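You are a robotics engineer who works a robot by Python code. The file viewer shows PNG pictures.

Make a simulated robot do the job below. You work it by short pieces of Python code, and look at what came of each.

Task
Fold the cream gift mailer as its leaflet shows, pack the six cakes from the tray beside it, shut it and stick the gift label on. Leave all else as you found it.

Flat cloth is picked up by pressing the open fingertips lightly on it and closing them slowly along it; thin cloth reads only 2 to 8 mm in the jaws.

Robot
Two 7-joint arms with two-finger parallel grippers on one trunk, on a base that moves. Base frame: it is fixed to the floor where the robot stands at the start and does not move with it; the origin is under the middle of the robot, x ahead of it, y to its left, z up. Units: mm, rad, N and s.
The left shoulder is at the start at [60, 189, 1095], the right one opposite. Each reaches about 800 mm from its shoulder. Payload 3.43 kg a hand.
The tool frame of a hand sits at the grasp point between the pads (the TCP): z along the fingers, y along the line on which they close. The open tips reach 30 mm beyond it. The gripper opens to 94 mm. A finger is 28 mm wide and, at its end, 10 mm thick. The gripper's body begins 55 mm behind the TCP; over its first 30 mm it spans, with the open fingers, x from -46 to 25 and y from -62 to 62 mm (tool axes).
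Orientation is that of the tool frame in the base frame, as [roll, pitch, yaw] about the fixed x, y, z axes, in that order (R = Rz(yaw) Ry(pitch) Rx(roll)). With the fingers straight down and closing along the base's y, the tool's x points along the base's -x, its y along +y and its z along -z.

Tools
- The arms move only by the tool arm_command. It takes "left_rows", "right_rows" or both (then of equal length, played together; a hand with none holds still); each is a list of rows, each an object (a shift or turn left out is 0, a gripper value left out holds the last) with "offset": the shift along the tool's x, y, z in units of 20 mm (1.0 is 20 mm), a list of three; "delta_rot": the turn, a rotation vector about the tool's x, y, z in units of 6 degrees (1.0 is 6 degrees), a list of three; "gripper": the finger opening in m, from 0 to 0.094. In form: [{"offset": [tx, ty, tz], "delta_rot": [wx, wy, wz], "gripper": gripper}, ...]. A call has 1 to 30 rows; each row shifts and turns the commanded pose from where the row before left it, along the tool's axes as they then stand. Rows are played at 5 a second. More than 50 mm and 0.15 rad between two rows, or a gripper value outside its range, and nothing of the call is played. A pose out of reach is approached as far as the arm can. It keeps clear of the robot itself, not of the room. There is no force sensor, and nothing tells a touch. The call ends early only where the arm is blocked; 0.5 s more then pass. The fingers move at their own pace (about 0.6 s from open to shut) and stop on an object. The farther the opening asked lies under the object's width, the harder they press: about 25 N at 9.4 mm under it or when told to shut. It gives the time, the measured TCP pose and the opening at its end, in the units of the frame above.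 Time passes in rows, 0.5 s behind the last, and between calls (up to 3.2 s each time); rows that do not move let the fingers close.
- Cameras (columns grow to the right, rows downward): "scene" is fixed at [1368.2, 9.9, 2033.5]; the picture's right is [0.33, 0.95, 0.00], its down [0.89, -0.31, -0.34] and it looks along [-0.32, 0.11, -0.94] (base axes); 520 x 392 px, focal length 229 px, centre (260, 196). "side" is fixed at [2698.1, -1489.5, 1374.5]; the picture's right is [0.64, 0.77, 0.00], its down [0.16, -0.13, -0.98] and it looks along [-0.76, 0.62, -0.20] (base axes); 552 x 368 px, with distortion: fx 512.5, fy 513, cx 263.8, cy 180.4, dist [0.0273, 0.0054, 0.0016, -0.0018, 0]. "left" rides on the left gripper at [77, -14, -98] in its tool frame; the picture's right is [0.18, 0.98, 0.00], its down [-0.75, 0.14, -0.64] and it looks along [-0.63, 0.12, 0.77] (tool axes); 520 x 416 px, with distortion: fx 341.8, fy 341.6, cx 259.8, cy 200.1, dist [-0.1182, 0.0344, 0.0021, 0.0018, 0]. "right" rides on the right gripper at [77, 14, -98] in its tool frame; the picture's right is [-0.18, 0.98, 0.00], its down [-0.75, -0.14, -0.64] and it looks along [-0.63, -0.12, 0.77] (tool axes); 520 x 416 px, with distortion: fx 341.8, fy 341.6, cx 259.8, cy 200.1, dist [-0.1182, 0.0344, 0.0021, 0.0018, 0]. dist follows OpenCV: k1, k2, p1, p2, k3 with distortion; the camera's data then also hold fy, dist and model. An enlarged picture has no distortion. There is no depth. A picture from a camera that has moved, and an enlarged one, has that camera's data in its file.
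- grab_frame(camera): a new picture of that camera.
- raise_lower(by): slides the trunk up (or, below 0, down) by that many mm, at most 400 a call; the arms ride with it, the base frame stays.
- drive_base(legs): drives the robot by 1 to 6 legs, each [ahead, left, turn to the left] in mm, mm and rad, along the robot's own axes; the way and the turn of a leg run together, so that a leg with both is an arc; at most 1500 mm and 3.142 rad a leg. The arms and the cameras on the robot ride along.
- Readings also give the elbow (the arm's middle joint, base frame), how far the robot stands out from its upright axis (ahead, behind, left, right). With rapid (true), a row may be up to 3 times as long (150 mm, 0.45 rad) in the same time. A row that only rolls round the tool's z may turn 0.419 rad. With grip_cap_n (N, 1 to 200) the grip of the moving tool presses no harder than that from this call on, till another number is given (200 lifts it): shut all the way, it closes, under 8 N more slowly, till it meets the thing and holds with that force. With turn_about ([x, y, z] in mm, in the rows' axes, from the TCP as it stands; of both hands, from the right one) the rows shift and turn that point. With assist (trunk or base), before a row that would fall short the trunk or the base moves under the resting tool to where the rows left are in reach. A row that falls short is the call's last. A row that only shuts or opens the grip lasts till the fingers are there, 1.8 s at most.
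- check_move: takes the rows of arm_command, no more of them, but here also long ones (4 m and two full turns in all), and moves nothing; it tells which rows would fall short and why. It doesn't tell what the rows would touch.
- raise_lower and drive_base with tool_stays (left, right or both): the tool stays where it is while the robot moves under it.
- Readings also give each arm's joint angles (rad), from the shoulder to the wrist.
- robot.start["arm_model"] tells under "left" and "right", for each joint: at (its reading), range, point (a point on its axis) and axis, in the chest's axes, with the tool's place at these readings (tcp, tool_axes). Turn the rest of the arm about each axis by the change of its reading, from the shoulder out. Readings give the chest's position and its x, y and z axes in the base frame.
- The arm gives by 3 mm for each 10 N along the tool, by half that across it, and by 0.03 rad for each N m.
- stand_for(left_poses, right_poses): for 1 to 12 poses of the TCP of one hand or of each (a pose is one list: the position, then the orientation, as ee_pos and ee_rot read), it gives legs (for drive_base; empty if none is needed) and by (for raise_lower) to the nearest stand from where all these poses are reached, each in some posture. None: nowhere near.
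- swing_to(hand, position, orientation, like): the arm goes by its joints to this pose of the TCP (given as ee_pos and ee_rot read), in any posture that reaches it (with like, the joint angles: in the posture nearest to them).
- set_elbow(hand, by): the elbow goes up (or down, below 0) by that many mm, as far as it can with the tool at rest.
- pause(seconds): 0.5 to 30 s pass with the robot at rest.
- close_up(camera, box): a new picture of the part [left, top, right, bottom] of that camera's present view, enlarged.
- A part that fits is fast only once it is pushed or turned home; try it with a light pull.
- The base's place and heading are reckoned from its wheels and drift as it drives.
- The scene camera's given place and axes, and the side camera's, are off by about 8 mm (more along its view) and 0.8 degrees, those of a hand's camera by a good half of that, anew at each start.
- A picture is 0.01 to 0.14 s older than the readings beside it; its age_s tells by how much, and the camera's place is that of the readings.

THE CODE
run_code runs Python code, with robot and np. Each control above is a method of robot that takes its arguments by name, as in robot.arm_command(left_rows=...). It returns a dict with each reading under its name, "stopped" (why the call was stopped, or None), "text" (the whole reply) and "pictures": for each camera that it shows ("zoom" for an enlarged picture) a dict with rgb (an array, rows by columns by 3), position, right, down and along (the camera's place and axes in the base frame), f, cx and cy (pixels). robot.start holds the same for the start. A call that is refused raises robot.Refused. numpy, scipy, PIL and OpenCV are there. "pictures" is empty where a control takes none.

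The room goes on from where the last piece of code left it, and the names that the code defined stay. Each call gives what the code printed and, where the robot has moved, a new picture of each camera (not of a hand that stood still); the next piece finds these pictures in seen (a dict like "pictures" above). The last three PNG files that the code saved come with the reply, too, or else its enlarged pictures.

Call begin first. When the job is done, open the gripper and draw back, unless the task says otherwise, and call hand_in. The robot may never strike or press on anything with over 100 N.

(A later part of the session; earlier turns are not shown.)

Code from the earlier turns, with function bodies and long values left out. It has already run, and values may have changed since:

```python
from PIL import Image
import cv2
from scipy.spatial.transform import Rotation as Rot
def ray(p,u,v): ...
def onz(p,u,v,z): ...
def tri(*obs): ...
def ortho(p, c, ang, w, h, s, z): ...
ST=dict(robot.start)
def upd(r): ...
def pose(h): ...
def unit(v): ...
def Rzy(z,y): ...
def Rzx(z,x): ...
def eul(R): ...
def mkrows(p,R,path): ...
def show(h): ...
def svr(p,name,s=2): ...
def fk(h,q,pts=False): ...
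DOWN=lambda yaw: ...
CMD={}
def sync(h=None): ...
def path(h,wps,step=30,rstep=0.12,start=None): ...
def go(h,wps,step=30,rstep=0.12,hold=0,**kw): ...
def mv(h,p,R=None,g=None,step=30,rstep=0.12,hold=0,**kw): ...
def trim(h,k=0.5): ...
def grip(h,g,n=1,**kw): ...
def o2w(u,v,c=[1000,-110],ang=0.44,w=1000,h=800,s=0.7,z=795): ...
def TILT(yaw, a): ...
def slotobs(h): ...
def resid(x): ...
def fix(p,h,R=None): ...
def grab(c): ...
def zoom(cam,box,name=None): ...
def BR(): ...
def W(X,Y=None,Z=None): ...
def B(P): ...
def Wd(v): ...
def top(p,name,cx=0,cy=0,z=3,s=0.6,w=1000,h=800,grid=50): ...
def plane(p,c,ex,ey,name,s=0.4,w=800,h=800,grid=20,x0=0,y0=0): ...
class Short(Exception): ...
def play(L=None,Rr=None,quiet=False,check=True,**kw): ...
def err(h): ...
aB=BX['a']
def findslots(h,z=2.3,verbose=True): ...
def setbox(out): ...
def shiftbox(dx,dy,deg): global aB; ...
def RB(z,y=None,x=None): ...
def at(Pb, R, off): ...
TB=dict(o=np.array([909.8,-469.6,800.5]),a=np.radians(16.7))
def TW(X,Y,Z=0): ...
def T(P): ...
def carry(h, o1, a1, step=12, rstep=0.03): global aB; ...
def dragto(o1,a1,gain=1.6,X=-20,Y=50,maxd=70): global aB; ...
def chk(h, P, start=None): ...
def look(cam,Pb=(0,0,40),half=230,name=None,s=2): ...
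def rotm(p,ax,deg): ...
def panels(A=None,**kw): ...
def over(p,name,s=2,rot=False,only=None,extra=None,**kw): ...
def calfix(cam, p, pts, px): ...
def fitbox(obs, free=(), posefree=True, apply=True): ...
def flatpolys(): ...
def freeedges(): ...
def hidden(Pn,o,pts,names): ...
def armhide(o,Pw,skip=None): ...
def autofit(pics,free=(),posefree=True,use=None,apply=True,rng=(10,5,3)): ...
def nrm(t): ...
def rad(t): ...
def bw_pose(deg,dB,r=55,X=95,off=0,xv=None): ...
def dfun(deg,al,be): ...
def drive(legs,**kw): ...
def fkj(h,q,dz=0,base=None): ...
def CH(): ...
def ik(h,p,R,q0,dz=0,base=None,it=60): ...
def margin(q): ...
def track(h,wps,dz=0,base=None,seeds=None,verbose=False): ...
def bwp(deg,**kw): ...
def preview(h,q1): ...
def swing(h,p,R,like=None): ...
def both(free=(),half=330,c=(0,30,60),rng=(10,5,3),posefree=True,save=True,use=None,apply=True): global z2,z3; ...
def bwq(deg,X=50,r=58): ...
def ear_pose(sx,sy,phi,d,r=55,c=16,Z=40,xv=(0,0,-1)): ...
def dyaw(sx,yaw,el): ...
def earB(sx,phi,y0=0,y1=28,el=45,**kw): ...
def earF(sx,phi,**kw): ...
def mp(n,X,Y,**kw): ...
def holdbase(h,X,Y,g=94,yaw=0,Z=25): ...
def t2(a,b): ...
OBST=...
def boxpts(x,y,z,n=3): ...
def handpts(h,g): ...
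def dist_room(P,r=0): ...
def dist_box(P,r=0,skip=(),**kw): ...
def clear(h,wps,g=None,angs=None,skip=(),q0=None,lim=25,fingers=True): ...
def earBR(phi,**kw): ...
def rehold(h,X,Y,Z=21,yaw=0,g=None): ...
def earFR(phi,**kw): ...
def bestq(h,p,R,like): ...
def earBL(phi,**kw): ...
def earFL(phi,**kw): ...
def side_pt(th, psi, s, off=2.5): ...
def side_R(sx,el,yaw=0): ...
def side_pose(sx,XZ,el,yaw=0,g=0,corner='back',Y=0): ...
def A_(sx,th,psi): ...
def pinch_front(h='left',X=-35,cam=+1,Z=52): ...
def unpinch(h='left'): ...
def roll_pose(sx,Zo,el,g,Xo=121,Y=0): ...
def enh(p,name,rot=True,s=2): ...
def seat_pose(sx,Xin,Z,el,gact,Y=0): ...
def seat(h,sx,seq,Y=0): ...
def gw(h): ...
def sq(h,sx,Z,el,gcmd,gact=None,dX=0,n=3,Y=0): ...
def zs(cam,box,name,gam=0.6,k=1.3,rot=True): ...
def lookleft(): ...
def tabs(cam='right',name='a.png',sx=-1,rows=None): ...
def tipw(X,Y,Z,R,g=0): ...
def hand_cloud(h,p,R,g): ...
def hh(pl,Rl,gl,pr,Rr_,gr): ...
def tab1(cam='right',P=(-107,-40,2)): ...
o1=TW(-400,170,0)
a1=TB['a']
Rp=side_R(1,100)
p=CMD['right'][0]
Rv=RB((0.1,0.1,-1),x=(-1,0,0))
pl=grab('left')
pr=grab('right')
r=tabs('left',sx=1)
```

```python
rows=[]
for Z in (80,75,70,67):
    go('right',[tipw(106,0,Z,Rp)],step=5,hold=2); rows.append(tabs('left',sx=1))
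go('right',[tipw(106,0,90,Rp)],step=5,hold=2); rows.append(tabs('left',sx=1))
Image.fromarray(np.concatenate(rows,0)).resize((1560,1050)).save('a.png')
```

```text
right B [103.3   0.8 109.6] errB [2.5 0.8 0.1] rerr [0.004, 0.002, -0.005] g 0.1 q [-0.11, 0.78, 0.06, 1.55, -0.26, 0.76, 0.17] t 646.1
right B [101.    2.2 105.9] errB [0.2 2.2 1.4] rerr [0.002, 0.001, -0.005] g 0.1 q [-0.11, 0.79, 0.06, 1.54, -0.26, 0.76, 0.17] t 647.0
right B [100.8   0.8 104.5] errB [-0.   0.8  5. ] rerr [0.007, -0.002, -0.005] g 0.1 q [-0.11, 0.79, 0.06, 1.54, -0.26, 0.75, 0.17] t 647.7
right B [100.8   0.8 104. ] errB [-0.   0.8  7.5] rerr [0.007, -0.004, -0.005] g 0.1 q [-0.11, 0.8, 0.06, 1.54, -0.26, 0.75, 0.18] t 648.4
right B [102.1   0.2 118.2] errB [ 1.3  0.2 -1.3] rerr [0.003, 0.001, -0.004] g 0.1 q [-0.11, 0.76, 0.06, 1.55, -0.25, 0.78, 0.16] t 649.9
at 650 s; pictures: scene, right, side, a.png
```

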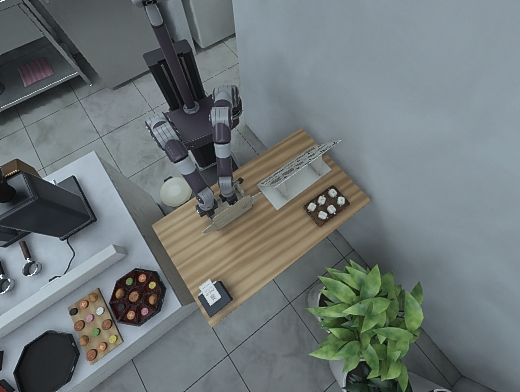

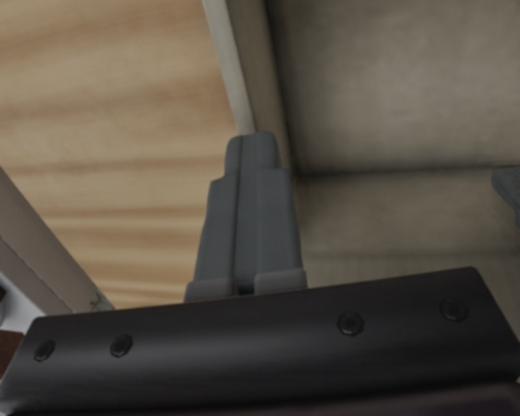

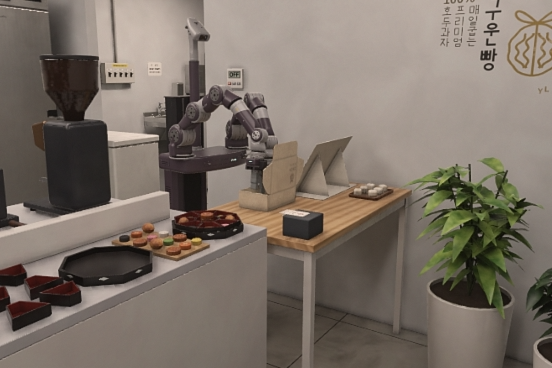

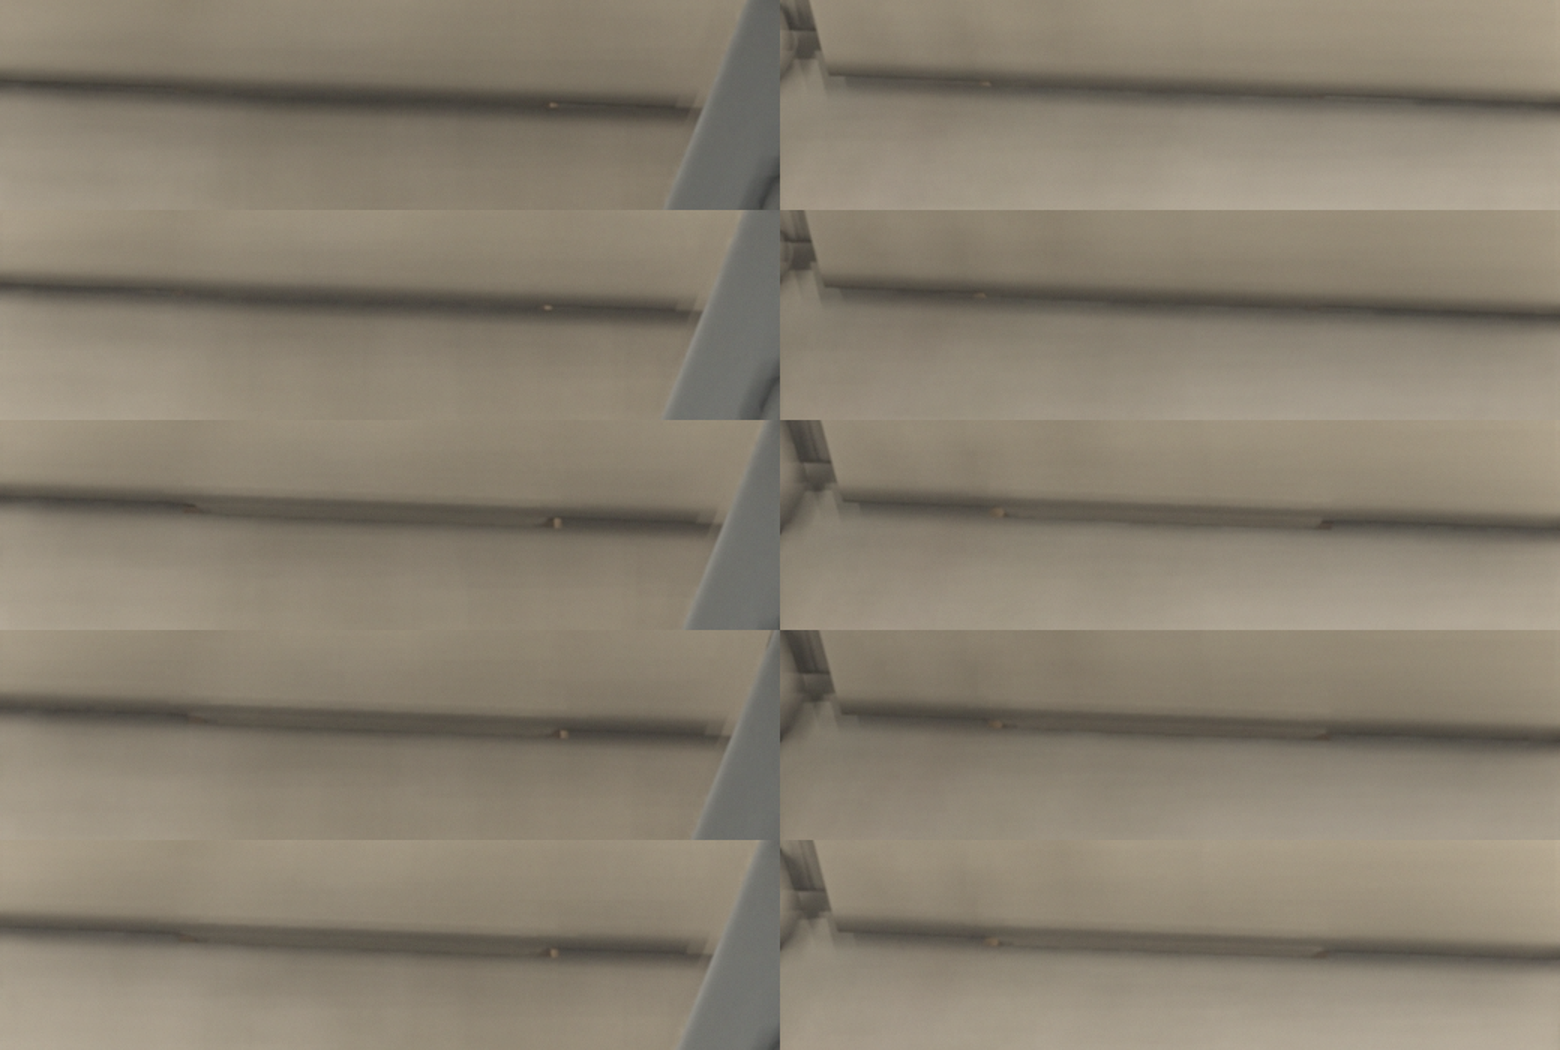

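```python
go('right',[tipw(106,0,110,Rp)],quiet=True)
mv('left',W(-25,-5,130),step=20,quiet=True)
mv('left',W(-40,-110,140),quiet=True)
c=B(TW(-850,490,20))
zc=look('scene',c,half=200,name='a.png')
zd=look('side',c,half=170,name='b.png')
print(OBST)
print({k:v for k,v in ST.items() if 'chest' in k or 'base' in k or 'stand' in k or 'out' in k})
```

```text
{'counter': ([40, -560, -800], [900, 458, 51]), 'ledge': ([145, 38, 50], [900, 90, 151]), 'octa': ([68, 168, 50], [340, 445, 105]), 'grinder': ([200, -520, 50], [450, -170, 750]), 'disp': ([-165, 435, 0], [-38, 578, 78]), 'table': ([-1080, 0, -32], [0, 619, -1]), 'apron': ([-1060, 15, -90], [-20, 600, -30]), 'leg': ([-65, 15, -800], [-18, 65, -30]), 'wall': ([-1300, -900, -800], [-1095, 1500, 1500])}
{'stands out': [573.0, 251.0, 280.0, 267.0], 'chest position': [439.8, -44.7, 1094.6], 'chest axes': [[0.9886, 0.1505, -0.0016], [-0.1505, 0.9886, 0.0005], [0.0017, -0.0002, 1.0]], "left joints allow a turn about the tool's z of": [2.094, -3.84], "right joints allow a turn about the tool's z of": [0.698, -3.142], 'right hand out of reach, approached as far as the arm can': 'row 1 (row 1: joint 6 at its end (1 is at the shoulder); short by 3.0 mm and 0.017 rad)'}
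at 653 s; pictures: scene, right, left, side, a.png, b.png
```

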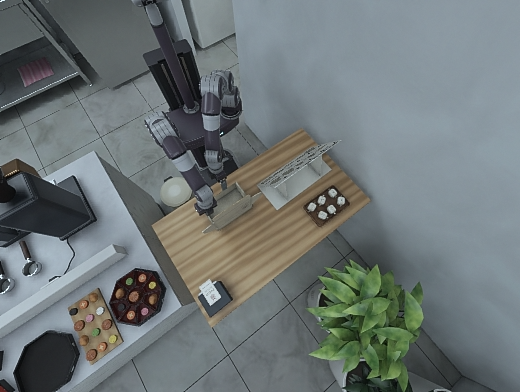

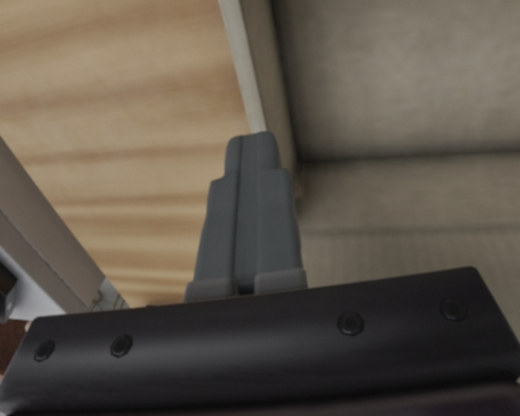

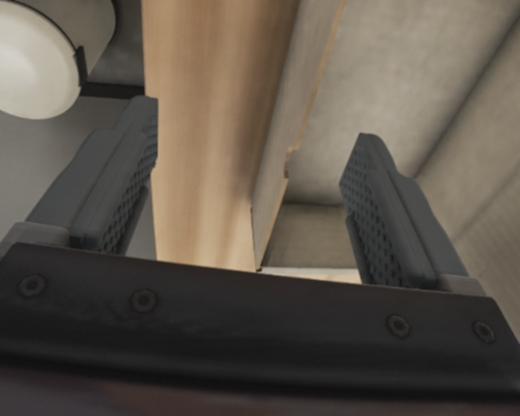

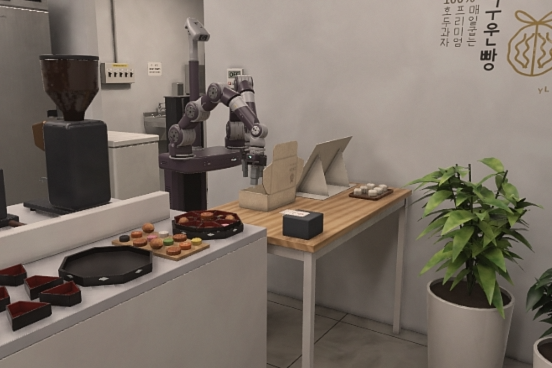

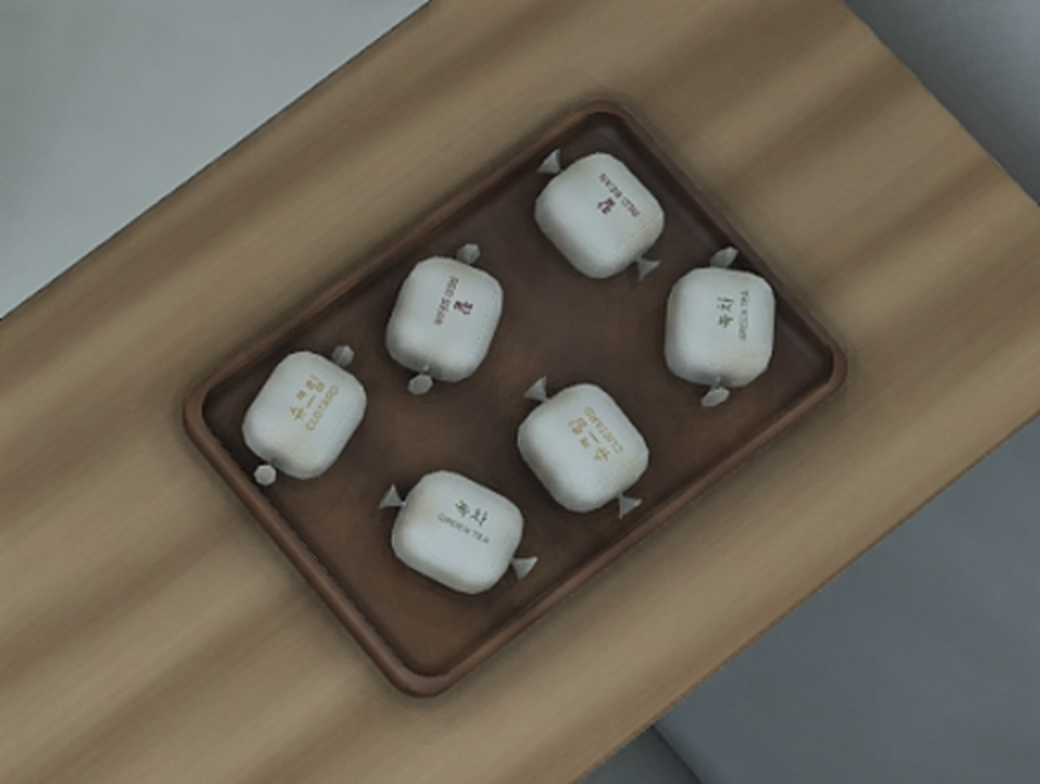

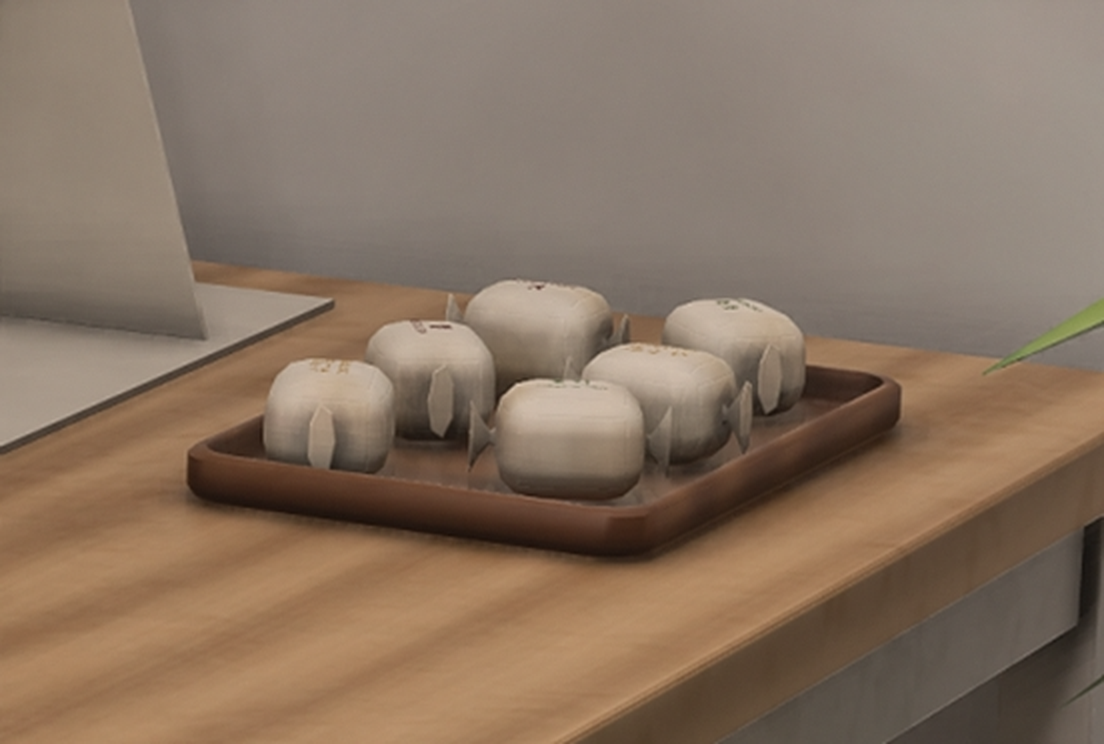

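```python
tw={1:[(343,355),(265,474)],2:[(468,254),(420,383)],3:[(550,162),(647,268)],4:[(725,257),(715,396)],5:[(537,388),(627,505)],6:[(391,497),(523,567)]}
pairs=[((265,474),(321,436)),((420,383),(441,400)),((550,162),(452,312)),((647,268),(625,333)),((715,396),(768,378)),((627,505),(744,417)),((391,497),(475,435)),((523,567),(664,440)),((465,522),(568,385)),((310,408),(328,364))]
for a,b in pairs:
    X,e=tri((zc,a[0]/2,a[1]/2),(zd,b[0]/2,b[1]/2)); print(T(X).round(1),e)
CK={}
for k,(a,b) in tw.items():
    A=T(onz(zc,a[0]/2,a[1]/2,800.5+24)); Bq=T(onz(zc,b[0]/2,b[1]/2,800.5+24)); d=Bq-A
    CK[k]=((A+Bq)/2,np.degrees(np.arctan2(d[1],d[0]))%180); print(k,CK[k][0].round(1),round(CK[k][1],1),round(np.linalg.norm(d),1))
im=ortho(zc,TW(-850,490,0)[:2],TB['a'],1000,720,0.3,800.5+24); Image.fromarray(im).save('a.png')
```

```text
[-747.2  456.6   25.7] [2.0, 2.0]
[-820.5  464.4   24.2] [2.1, 2.1]
[-921.3  425.9   29.5] [2.5, 2.5]
[-922.   482.9   29.5] [1.7, 1.7]
[-909.2  536.3   24.2] [2.8, 2.8]
[-852.   549.3   24. ] [1.9, 1.9]
[-780.6  492.3   24.4] [2.3, 2.3]
[-802.5  543.4   25.5] [2.2, 2.2]
[-790.3  517.4   41.3] [2.5, 2.5]
[-772.3  447.9   42.2] [2.7, 2.7]
1 [-776.7  449.    24. ] 18.4 59.2
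2 [-846.9  451.8   24. ] 29.6 58.6
3 [-925.2  455.7   24. ] 90.4 56.4
4 [-932.   518.9   24. ] 43.0 58.7
5 [-854.9  523.    24. ] 85.9 56.1
6 [-792.9  519.9   24. ] 113.6 55.7
at 653 s; pictures: a.png
```

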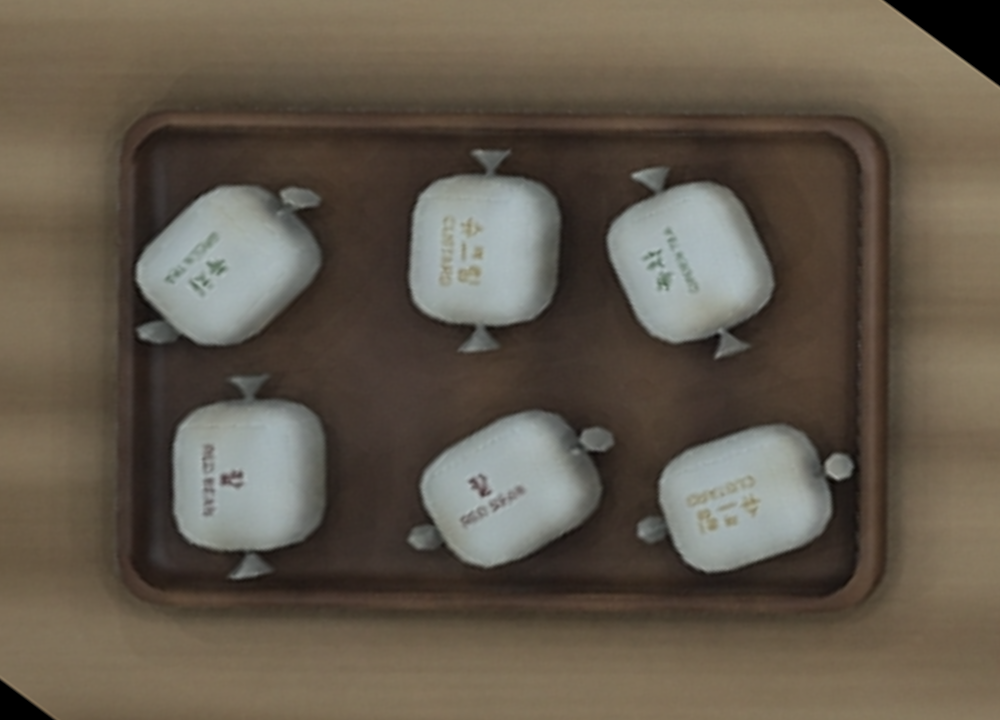

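```python
rb=np.array([*ST['robot x, y, heading'][:2],500.])
ze=look('scene',B(rb+[0,0,-250]),half=520,name='a.png')
zf=look('side',B(rb+[100,0,150]),half=750,name='b.png')
print(ST['robot x, y, heading'])
```

```text
[440.6, -49.2, 0.155]
at 653 s; pictures: a.png, b.png
```

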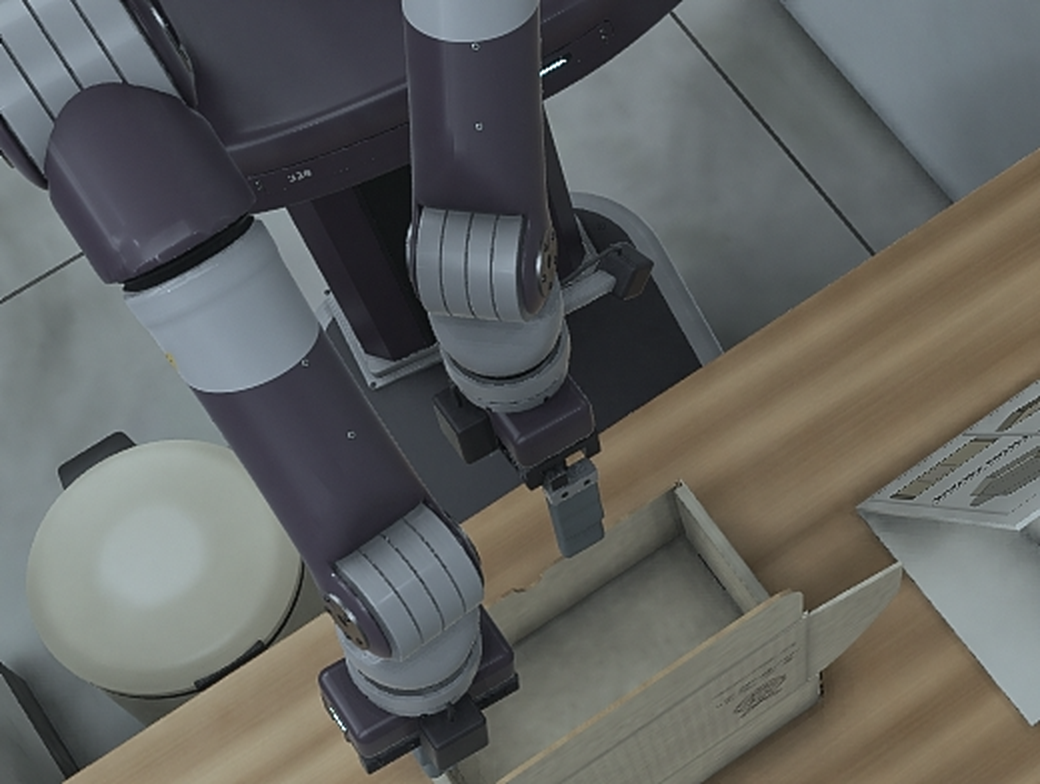

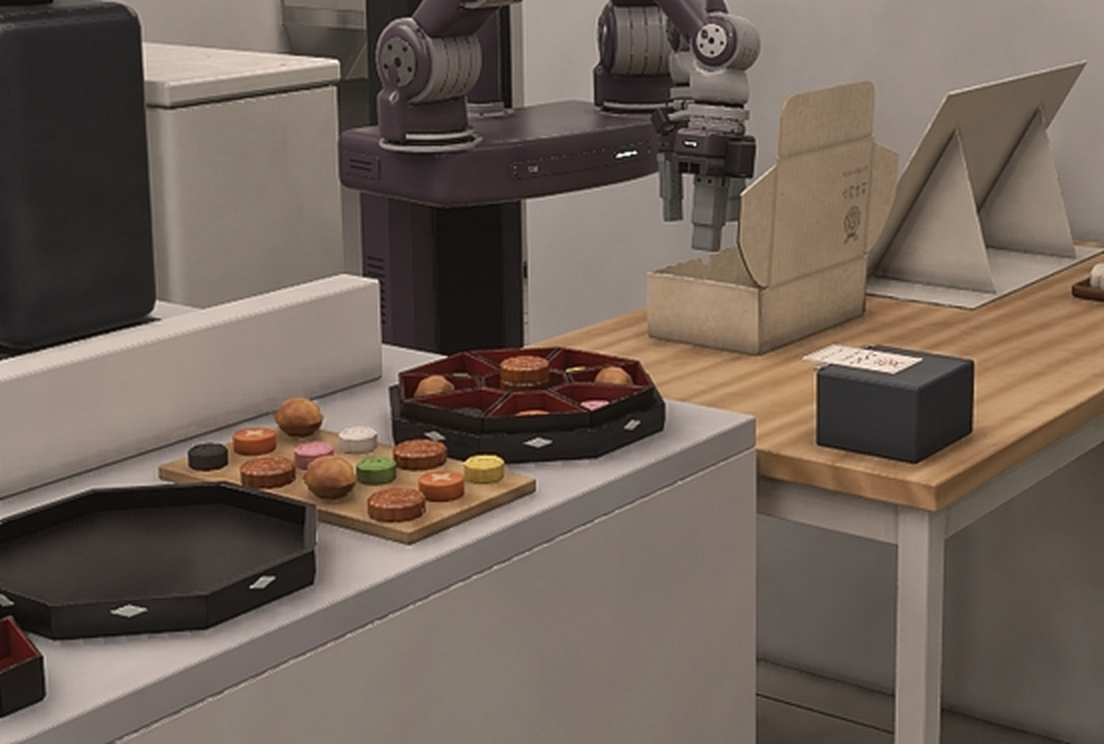

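```python
def RF(P):
    x,y,a=ST['robot x, y, heading']; d=np.array(P[:2])-[x,y]; return np.array([d@[np.cos(a),np.sin(a)],d@[-np.sin(a),np.cos(a)],P[2]]).round()
for z in (200,250,300): print(z,RF(onz(ze,392/2,360/2,z)),RF(onz(ze,366/2,355/2,z)),RF(onz(ze,583/2,265/2,z)))
print(tri((ze,392/2,360/2),(ze,392/2,360/2))[1] if False else '')
o,d=ray(zf,436/2,280/2); o2,d2=ray(ze,392/2,360/2)
t=np.linalg.solve(np.c_[d[:2],-d2[:2]],(o2-o)[:2]); print('col front-right edge',RF(o2+d2*t[1]))
def basefor(Xt,Yt,hd=0,dz=0):
    a=TB['a']+np.radians(hd); c=TW(Xt,Yt,0); c[2]=ST['chest position'][2]+dz
    return (Rot.from_rotvec([0,0,a]).as_matrix(),c)
def Td(v): # table dir -> world
    a=TB['a']; return v[0]*np.array([np.sin(a),-np.cos(a),0])+v[1]*np.array([np.cos(a),np.sin(a),0])+np.array([0,0,v[2]])
def cakeR(ang,tilt,flip=1,tdir=(0,1)):
    z=Td([tdir[0]*np.sin(np.radians(tilt)),tdir[1]*np.sin(np.radians(tilt)),-np.cos(np.radians(tilt))])
    a=np.radians(ang); return Rzy(z,flip*Td([-np.sin(a),np.cos(a),0]))
for st in [(-640,-110,0,0),(-640,-110,0,80),(-680,-70,0,50),(-680,-70,0,120),(-690,-50,0,100)]:
    b=basefor(*st); out=[]
    for k,(c,ang) in CK.items():
        for tilt in (0,10,20,30):
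            R=cakeR(ang,tilt)
            es=[]
            for Z in (45,130):
                e=min(ik('left',TW(c[0],c[1],Z),R,[0,.8,.2,1.2,0,.7,s],base=b)[1] for s in (-1.5,0,1.5)); es.append(e)
            if max(es)<2: out.append((k,tilt)); break
        else: out.append((k,None))
    eb=[round(min(ik('left',W(X,Y,Z),DOWN(aB+0.2),[0,.8,.2,1.2,0,.7,s],base=b)[1] for s in (-1.5,0,1.5))) for X,Y,Z in ((60,30,50),(60,30,150),(-60,-30,150))]
    print(st,out,eb)
```

```text
200 [-137.  -96.  200.] [-155. -117.  200.] [-142.  127.  200.]
250 [-108.  -96.  250.] [-126. -117.  250.] [-113.  121.  250.]
300 [-79. -95. 300.] [ -97. -116.  300.] [-84. 116. 300.]

col front-right edge [-50. -95. 351.]
(-640, -110, 0, 0) [(1, 0), (2, 0), (3, 10), (4, 10), (5, 10), (6, 10)] [3, 80, 0]
(-640, -110, 0, 80) [(1, 0), (2, 0), (3, 0), (4, 10), (5, 10), (6, 10)] [0, 15, 0]
(-680, -70, 0, 50) [(1, 0), (2, 0), (3, 0), (4, 0), (5, 0), (6, 0)] [30, 80, 0]
(-680, -70, 0, 120) [(1, 0), (2, 0), (3, 0), (4, 0), (5, 0), (6, 0)] [47, 39, 0]
(-690, -50, 0, 100) [(1, 0), (2, 0), (3, 0), (4, 0), (5, 0), (6, 0)] [43, 55, 0]
at 653 s; pictures: none, as the robot has not moved
```

```python
r=upd(robot.raise_lower(by=120)); upd(robot.pause(seconds=0.5)); sync(); print(ST['chest position'])
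def RW(f,l,Z):
    x,y,a=ST['robot x, y, heading']; return np.array([x+f*np.cos(a)-l*np.sin(a),y+f*np.sin(a)+l*np.cos(a),800.5+Z])
hd=ST['robot x, y, heading'][2]
wr=[(RW(380,-330,270),DOWN(hd),40),(RW(200,-470,260),DOWN(hd-0.5),40)]
Rc=Rzx(Td([0,0.5,-0.866]),Td([0,-1,0]))
wl=[(RW(330,130,280),DOWN(hd),54),(RW(350,160,380),Rc,54)]
for h,w in (('right',wr),('left',wl)):
    clear(h,w); print(robot.check_move(**{h+'_rows':mkrows(*CMD[h],path(h,w,40,0.14))})['text'])
```

```text
[440.4, -45.3, 1213.6]
right clear: {}
every row is in reach
left clear: {}
every row is in reach
at 655 s; pictures: scene, right, left, side
```

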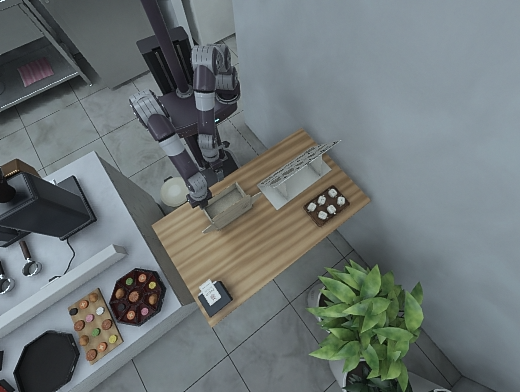

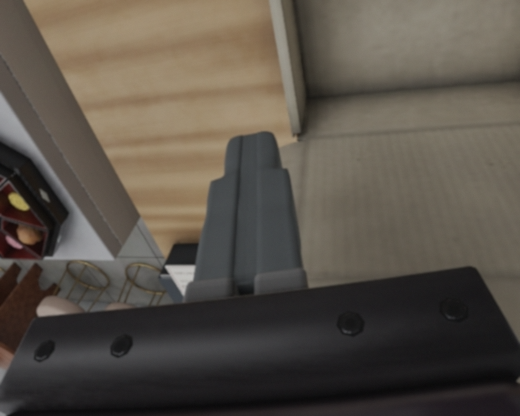

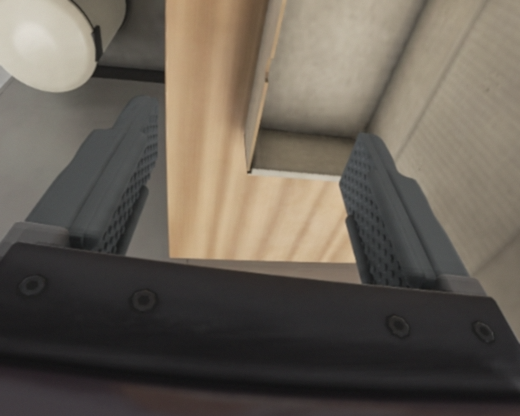

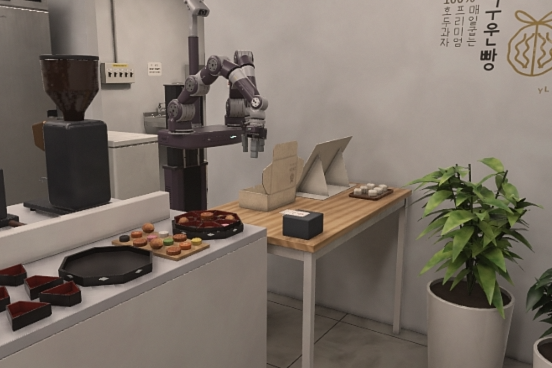

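```python
play(L=path('left',wl,30,0.13),Rr=path('right',wr,30,0.13))
def legto(Xt,Yt,hdg):
    x,y,a=ST['robot x, y, heading']; f,l,_=RF(TW(Xt,Yt,0)); return [float(f),float(l),float(hdg-a)]
drive([[0,0,float(TB['a']-hd)]])
lg=legto(-620,-260,TB['a']); print(lg); drive([lg])
lg=legto(-620,-95,TB['a']); print(lg); drive([lg])
print(T(pose('left')[0]),T(pose('right')[0]))
```

```text
left B [-250.1 -129.7  380.7] errB [-1.1 -0.2  0.7] rerr [0.0, -0.009, 0.003] g 54.1 q [-0.22, -0.33, 0.3, 2.39, -0.56, 0.33, 0.86] t 659.7
right B [ 356.5 -362.6  261.7] errB [ 0.8 -1.   1.7] rerr [-0.002, -0.002, 0.001] g 40.2 q [1.11, 0.31, 0.21, 2.12, -0.0, 0.5, -0.61] t 659.7
None robot [437.9, -42.6, 0.284] T [-544.6 -329.3   -0.5] chest [438.0, -45.5, 1216.7]
[69.0, 76.0, 0.007469985083053021]
None robot [488.0, 47.3, 0.293] T [-616.3 -255.5   -0.5] chest [483.4, 48.7, 1215.9]
[160.0, 3.0, -0.0015300149169469868]
None robot [636.6, 94.2, 0.295] T [-618.5  -99.7   -0.5] chest [633.0, 96.0, 1215.2]
[-781.4  247.5  379.9] [-148.3  103.1  260.9]
at 666 s; pictures: scene, right, left, side
```

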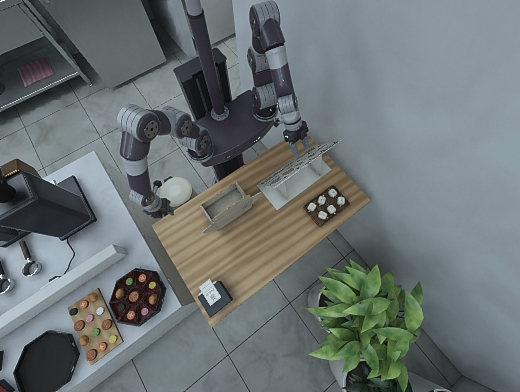

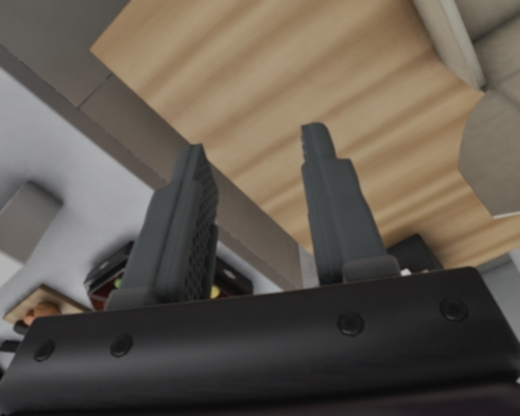

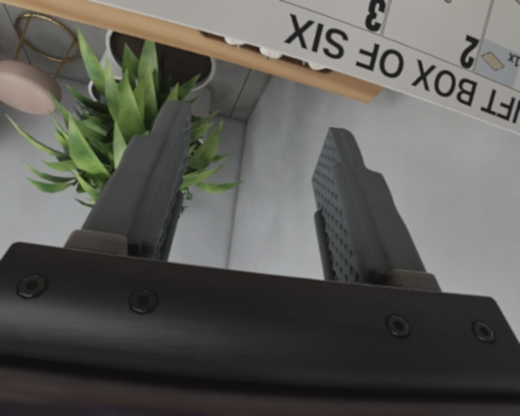

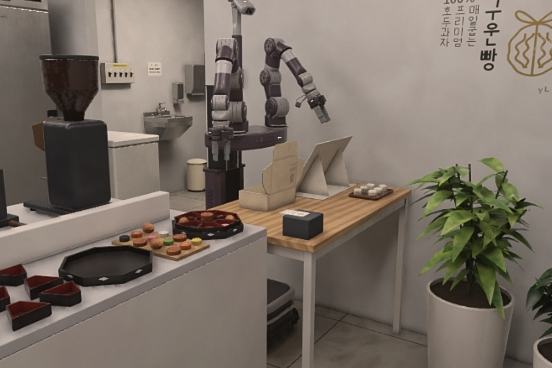

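```python
def cR(ang,tilt):
    # ang: heading (deg, table frame) of the cake's long axis pointing away from the camera side; tool leans toward it
    a=np.radians(ang); d=np.array([np.cos(a),np.sin(a),0]); t=np.radians(tilt)
    return Rzx(Td(d*np.sin(t)+[0,0,-np.cos(t)]),Td(-d))
wl=[(TW(-800,440,360),cR(90,30),94),(TW(-850,500,170),cR(90,10),94)]
clear('left',wl); print(robot.check_move(left_rows=mkrows(*CMD['left'],path('left',wl,40,0.14)))['text'])
for k,(c,ang) in CK.items():
    for tl in (5,10,15):
        R=cR(ang,tl); o=track('left',[(TW(c[0],c[1],130),R),(TW(c[0],c[1],50),R)],seeds=[[0,.8,.2,1.2,0,.7,0]])
        if o: print(k,tl,round(o[0][0],1),round(o[0][1],2),np.round(o[0][2][-1],2))
for X,Y in ((62,36),(62,-24),(-62,36),(-62,-24)):
    for ang,tl in ((90,10),(90,15),(0,10)):
        R=cR(ang,tl); o=track('left',[(W(X,Y,135),R),(W(X,Y,47),R)],seeds=[[-1,.8,.2,1.2,0,.7,0]])
        print(X,Y,ang,tl,(round(o[0][0],1),round(o[0][1],2),np.round(o[0][2][-1],2)) if o else None)
```

```text
left clear: {}
every row is in reach
1 5 0.0 0.33 [-0.   1.2  0.1  1.2  0.2  0.6 -1.4]
1 10 0.0 0.36 [-0.   1.2  0.2  1.2  0.3  0.5 -1.5]
1 15 0.0 0.37 [ 0.   1.2  0.2  1.2  0.5  0.5 -1.8]
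2 5 0.0 0.33 [ 0.1  1.2  0.1  1.2  0.1  0.6 -1.3]
2 10 0.0 0.37 [ 0.1  1.2  0.2  1.2  0.3  0.5 -1.5]
2 15 0.0 0.39 [ 0.2  1.2  0.2  1.2  0.5  0.5 -1.7]
3 5 0.0 0.36 [ 0.2  1.3  0.1  1.1  0.   0.5 -0.3]
3 10 0.0 0.5 [ 0.2  1.2  0.2  1.2  0.1  0.4 -0.3]
3 15 0.0 0.63 [ 0.2  1.1  0.3  1.2  0.3  0.2 -0.5]
4 10 0.2 0.06 [ 0.3  1.6 -0.1  0.6  0.2  0.9 -1.2]
4 15 0.1 0.13 [ 0.3  1.6 -0.   0.7  0.3  0.8 -1.3]
5 5 0.1 0.12 [ 0.1  1.5 -0.   0.7  0.   0.8 -0.2]
5 10 0.0 0.29 [ 0.1  1.4  0.1  0.9  0.1  0.6 -0.2]
5 15 0.0 0.45 [ 0.1  1.3  0.2  0.9  0.1  0.5 -0.2]
6 5 0.1 0.13 [-0.1  1.5  0.   0.8 -0.1  0.8  0.5]
6 10 0.0 0.28 [-0.1  1.4  0.1  0.9 -0.1  0.6  0.6]
6 15 0.0 0.41 [-0.1  1.3  0.1  0.9 -0.3  0.5  0.7]
62 36 90 10 (np.float64(0.0), 0.24, array([-1.1,  1.4,  0.1,  1. , -0.3,  0.7,  1.4]))
62 36 90 15 (np.float64(0.0), 0.28, array([-1.2,  1.4,  0.1,  1. , -0.4,  0.6,  1.5]))
62 36 0 10 (np.float64(0.0), 0.38, array([-1.1,  1.3,  0.1,  1.1,  0.2,  0.5, -0.7]))
62 -24 90 10 (np.float64(0.0), 0.3, array([-1.3,  1.3,  0.1,  1.1, -0.3,  0.6,  1.5]))
62 -24 90 15 (np.float64(0.0), 0.32, array([-1.3,  1.3,  0.1,  1.1, -0.5,  0.6,  1.7]))
62 -24 0 10 (np.float64(0.0), 0.49, array([-1.2,  1.2,  0.2,  1.2,  0.2,  0.4, -0.6]))
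-62 36 90 10 (np.float64(0.0), 0.59, array([-1. ,  1. ,  0.5,  1.4, -0.6,  0.3,  1.6]))
-62 36 90 15 (np.float64(0.0), 0.58, array([-1.1,  0.8,  0.8,  1.2, -0.8,  0.3,  1.8]))
-62 36 0 10 (np.float64(0.0), 0.67, array([-0.9,  0.9,  0.5,  1.4,  0.6,  0.2, -1.2]))
-62 -24 90 10 (np.float64(0.0), 0.62, array([-1.2,  0.8,  0.7,  1.4, -0.7,  0.3,  1.8]))
-62 -24 90 15 (np.float64(0.0), 0.58, array([-1.2,  0.7,  0.9,  1.2, -0.8,  0.3,  2. ]))
-62 -24 0 10 (np.float64(0.0), 0.75, array([-1. ,  0.7,  0.8,  1.3,  0.7,  0.1, -1.2]))
at 666 s; pictures: scene, side
```

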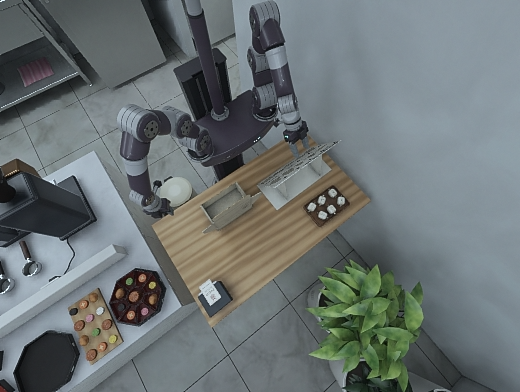

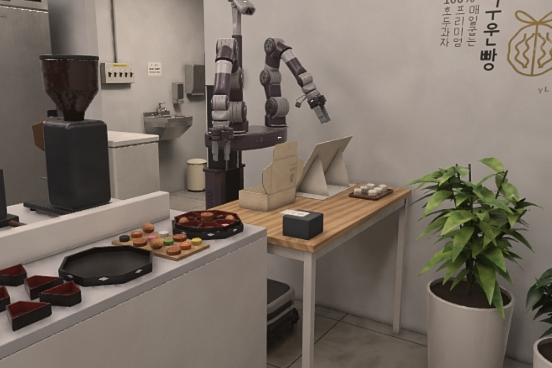

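```python
go('left',[(TW(-800,440,360),cR(90,30),94),(TW(-850,490,160),cR(90,8),94)],step=30,hold=2)
pl=grab('left')
im=ortho(pl,TW(-850,490,0)[:2],TB['a'],1000,720,0.3,800.5+24); Image.fromarray(im).save('a.png')
print(T(pl['position']),T(np.array(ST['left_elbow'])) if 'left_elbow' in ST else [k for k in ST])
```

```text
left B [-451.7  319.8  158.1] errB [ 0.6 -0.  -1.9] rerr [-0.004, 0.005, 0.003] g 93.9 q [0.07, 1.02, 0.12, 1.24, 0.01, 0.62, -0.08] t 670.5
[-837.8  404.9  241. ] [-836.5  250.1  534. ]
at 671 s; pictures: scene, left, side, a.png
```

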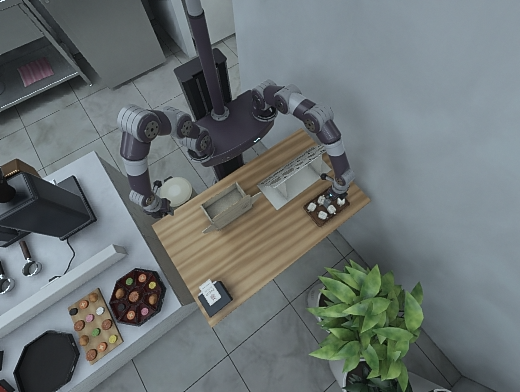

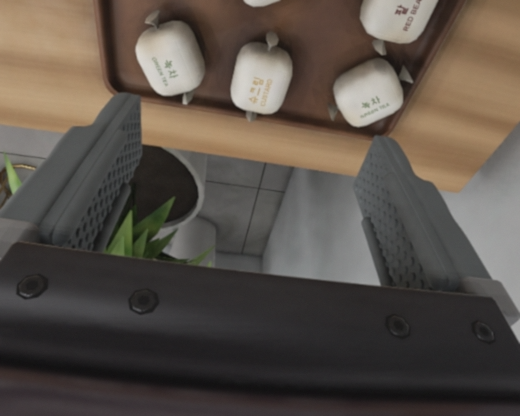

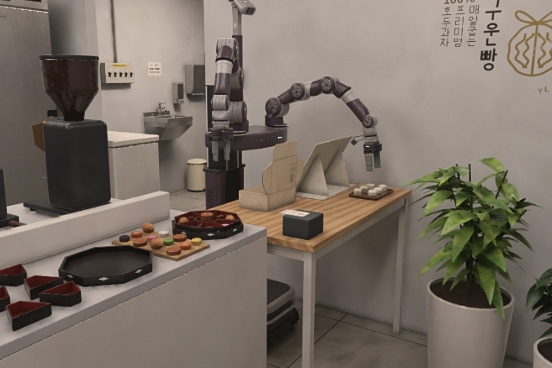

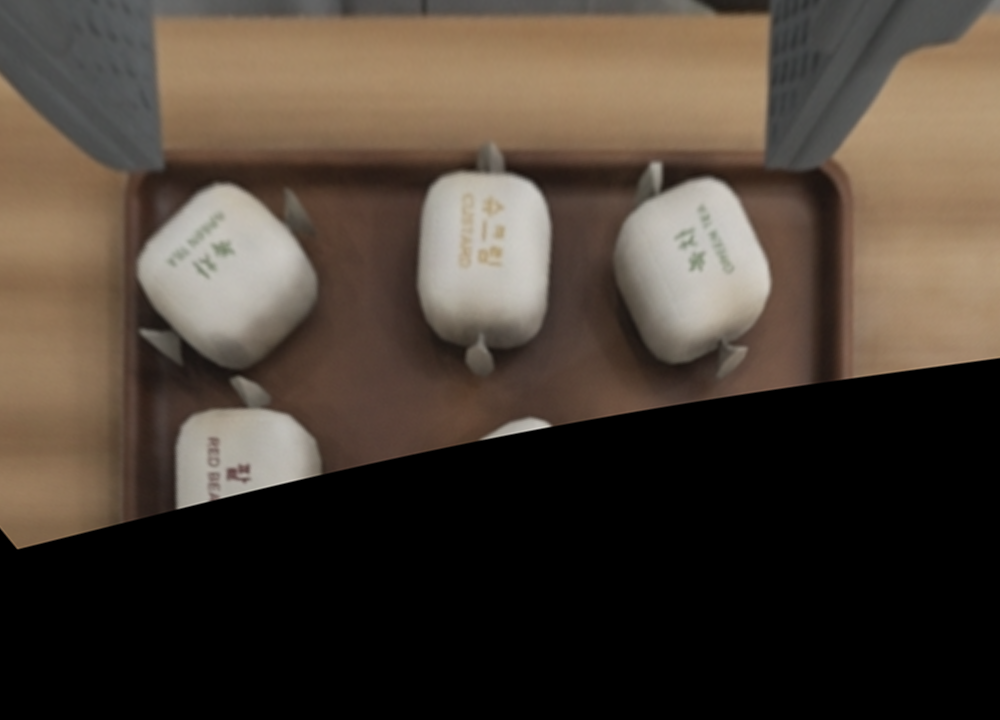

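```python
def ck_pose(k,dZ=0,tilt=10,Zc=28.5):
    c,ang=CK[k]; R=cR(ang,tilt); P=TW(c[0],c[1]-3,Zc+dZ)
    return P-R@np.array([0,0,24.]),R
def ckview(k,name='a.png',tilt=10):
    p=grab('left'); c,ang=CK[k]; P=TW(c[0],c[1]-3,24); a=TB['a']+np.radians(ang-90)
    im=ortho(p,P[:2],a,500,500,0.24,P[2]).copy()
    for g in (25,35):
        for s in (-1,1): cv2.line(im,(int(250+s*g/0.24),int(250-14/.24)),(int(250+s*g/0.24),int(250+14/.24)),(0,255,255),1)
    cv2.drawMarker(im,(250,250),(255,0,0),cv2.MARKER_CROSS,20,1)
    return im
def above(k,tilt=10):
    p,R=ck_pose(k,50,tilt); w=[(p+[0,0,25],R,50),(p,R,50)]; clear('left',w+[(*ck_pose(k,0,tilt),50)]); go('left',w,step=25,rstep=0.14,hold=2,quiet=True); trim('left')
above(1); i1=ckview(1)
mv('left',*ck_pose(1),step=12,hold=2); i2=ckview(1)
Image.fromarray(np.concatenate([i1,i2],1)).save('a.png')
z=look('side',B(TW(-800,460,40)),half=130,name='b.png')
```

```text
left clear: {('finger', 'table'): (21, 2)}
left B [-382.3  274.1   52.4] errB [ 0.5 -0.6  0.3] rerr [-0.003, 0.002, 0.001] g 50.6 q [0.0, 1.15, 0.27, 1.19, 0.35, 0.51, -1.55] t 674.8
at 675 s; pictures: scene, left, side, a.png, b.png
```

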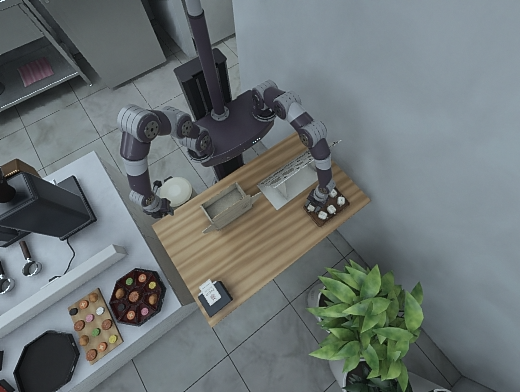

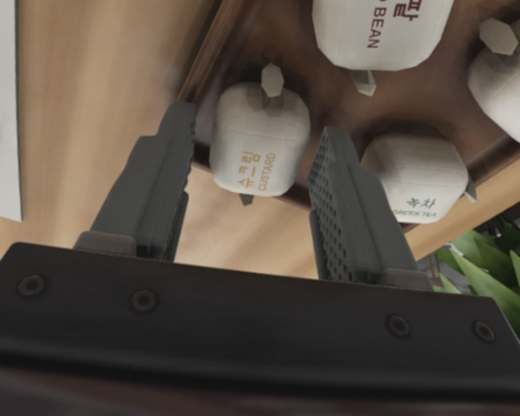

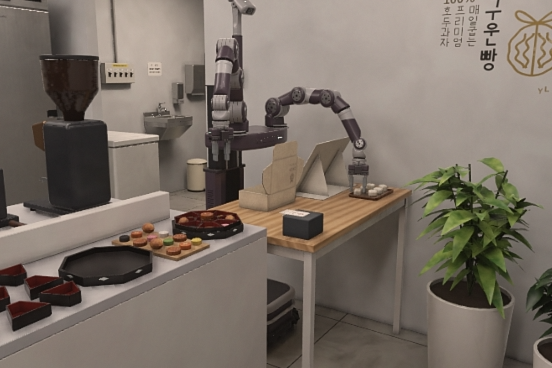

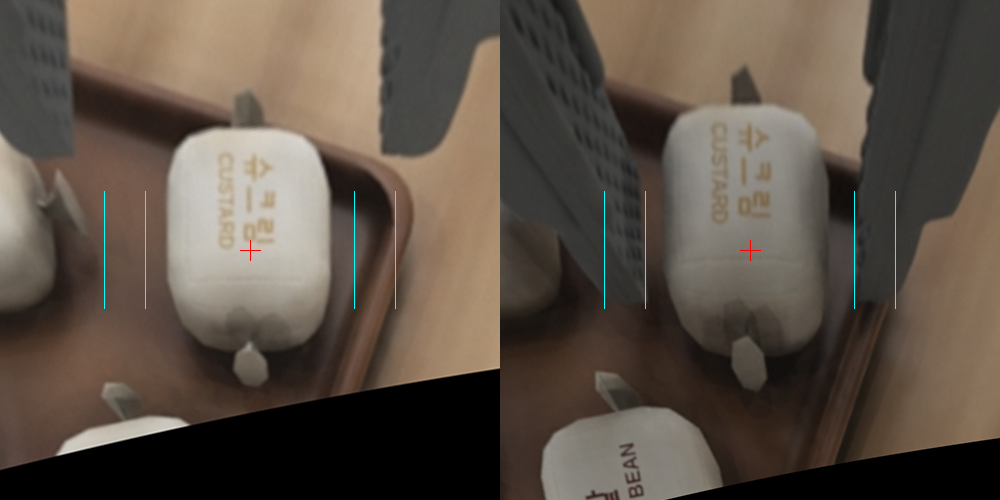

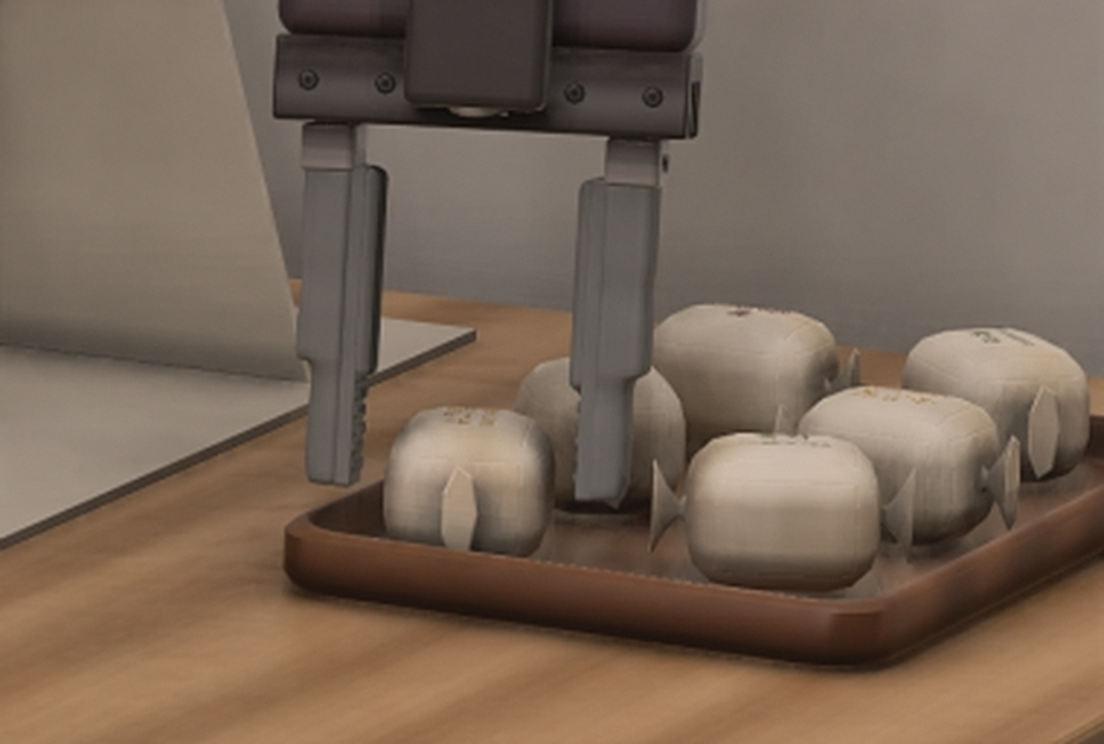

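```python
ZC=25.0
mv('left',*ck_pose(1,Zc=ZC),hold=1)
zp=B(pose('left')[0])[2]
grip('left',0,n=1,grip_cap_n=8); grip('left',0,n=3)
p,R=CMD['left']; mv('left',p+[0,0,25],step=8,hold=1); 
z=look('side',B(TW(-800,460,50)),half=130,name='a.png')
def tobox(X,Y): return [(TW(-800,470,200),cR(70,14),None),(TW(-740,430,365),cR(75,28),None),(TW(-560,150,365),cR(75,22),None),(W(-40,-40,220),cR(90,10),None),(W(X,Y-8,135),cR(90,10),None)]
w=[(p+[0,0,90],R,None)]+tobox(30,0)
clear('left',w,g=40,lim=60); print(robot.check_move(left_rows=mkrows(*CMD['left'],path('left',w,60,0.3)))['text'])
```

```text
left B [-382.1  276.4   48.1] errB [ 0.7  1.7 -0.5] rerr [-0.003, 0.002, 0.001] g 50.6 q [0.0, 1.16, 0.27, 1.18, 0.35, 0.5, -1.56] t 675.5
left B [-382.2  276.1   48.5] errB [ 0.6  1.4 -0.1] rerr [-0.001, 0.0, 0.002] g 37.4 q [0.0, 1.16, 0.27, 1.18, 0.35, 0.5, -1.56] t 676.9
left B [-382.2  276.1   48.6] errB [ 0.6  1.4 -0. ] rerr [-0.001, 0.0, 0.002] g 37.4 q [0.0, 1.16, 0.27, 1.18, 0.35, 0.5, -1.56] t 677.6
left B [-381.   275.3   75.8] errB [1.8 0.5 2.2] rerr [0.001, 0.001, 0.004] g 37.4 q [0.0, 1.09, 0.27, 1.23, 0.34, 0.52, -1.54] t 678.9
left clear: {('cam', 'leaflet'): (35, 2), ('finger', 'IR'): (54, 5)}
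left hand would fall short: row 19, 20, 21, 22 (row 19: the arm would meet the other arm; short by 41.0 mm and 0.07 rad; another posture of the arm reaches the last pose; with assist the robot looks for a place from which the rows are in reach)
at 679 s; pictures: scene, left, side, a.png
```

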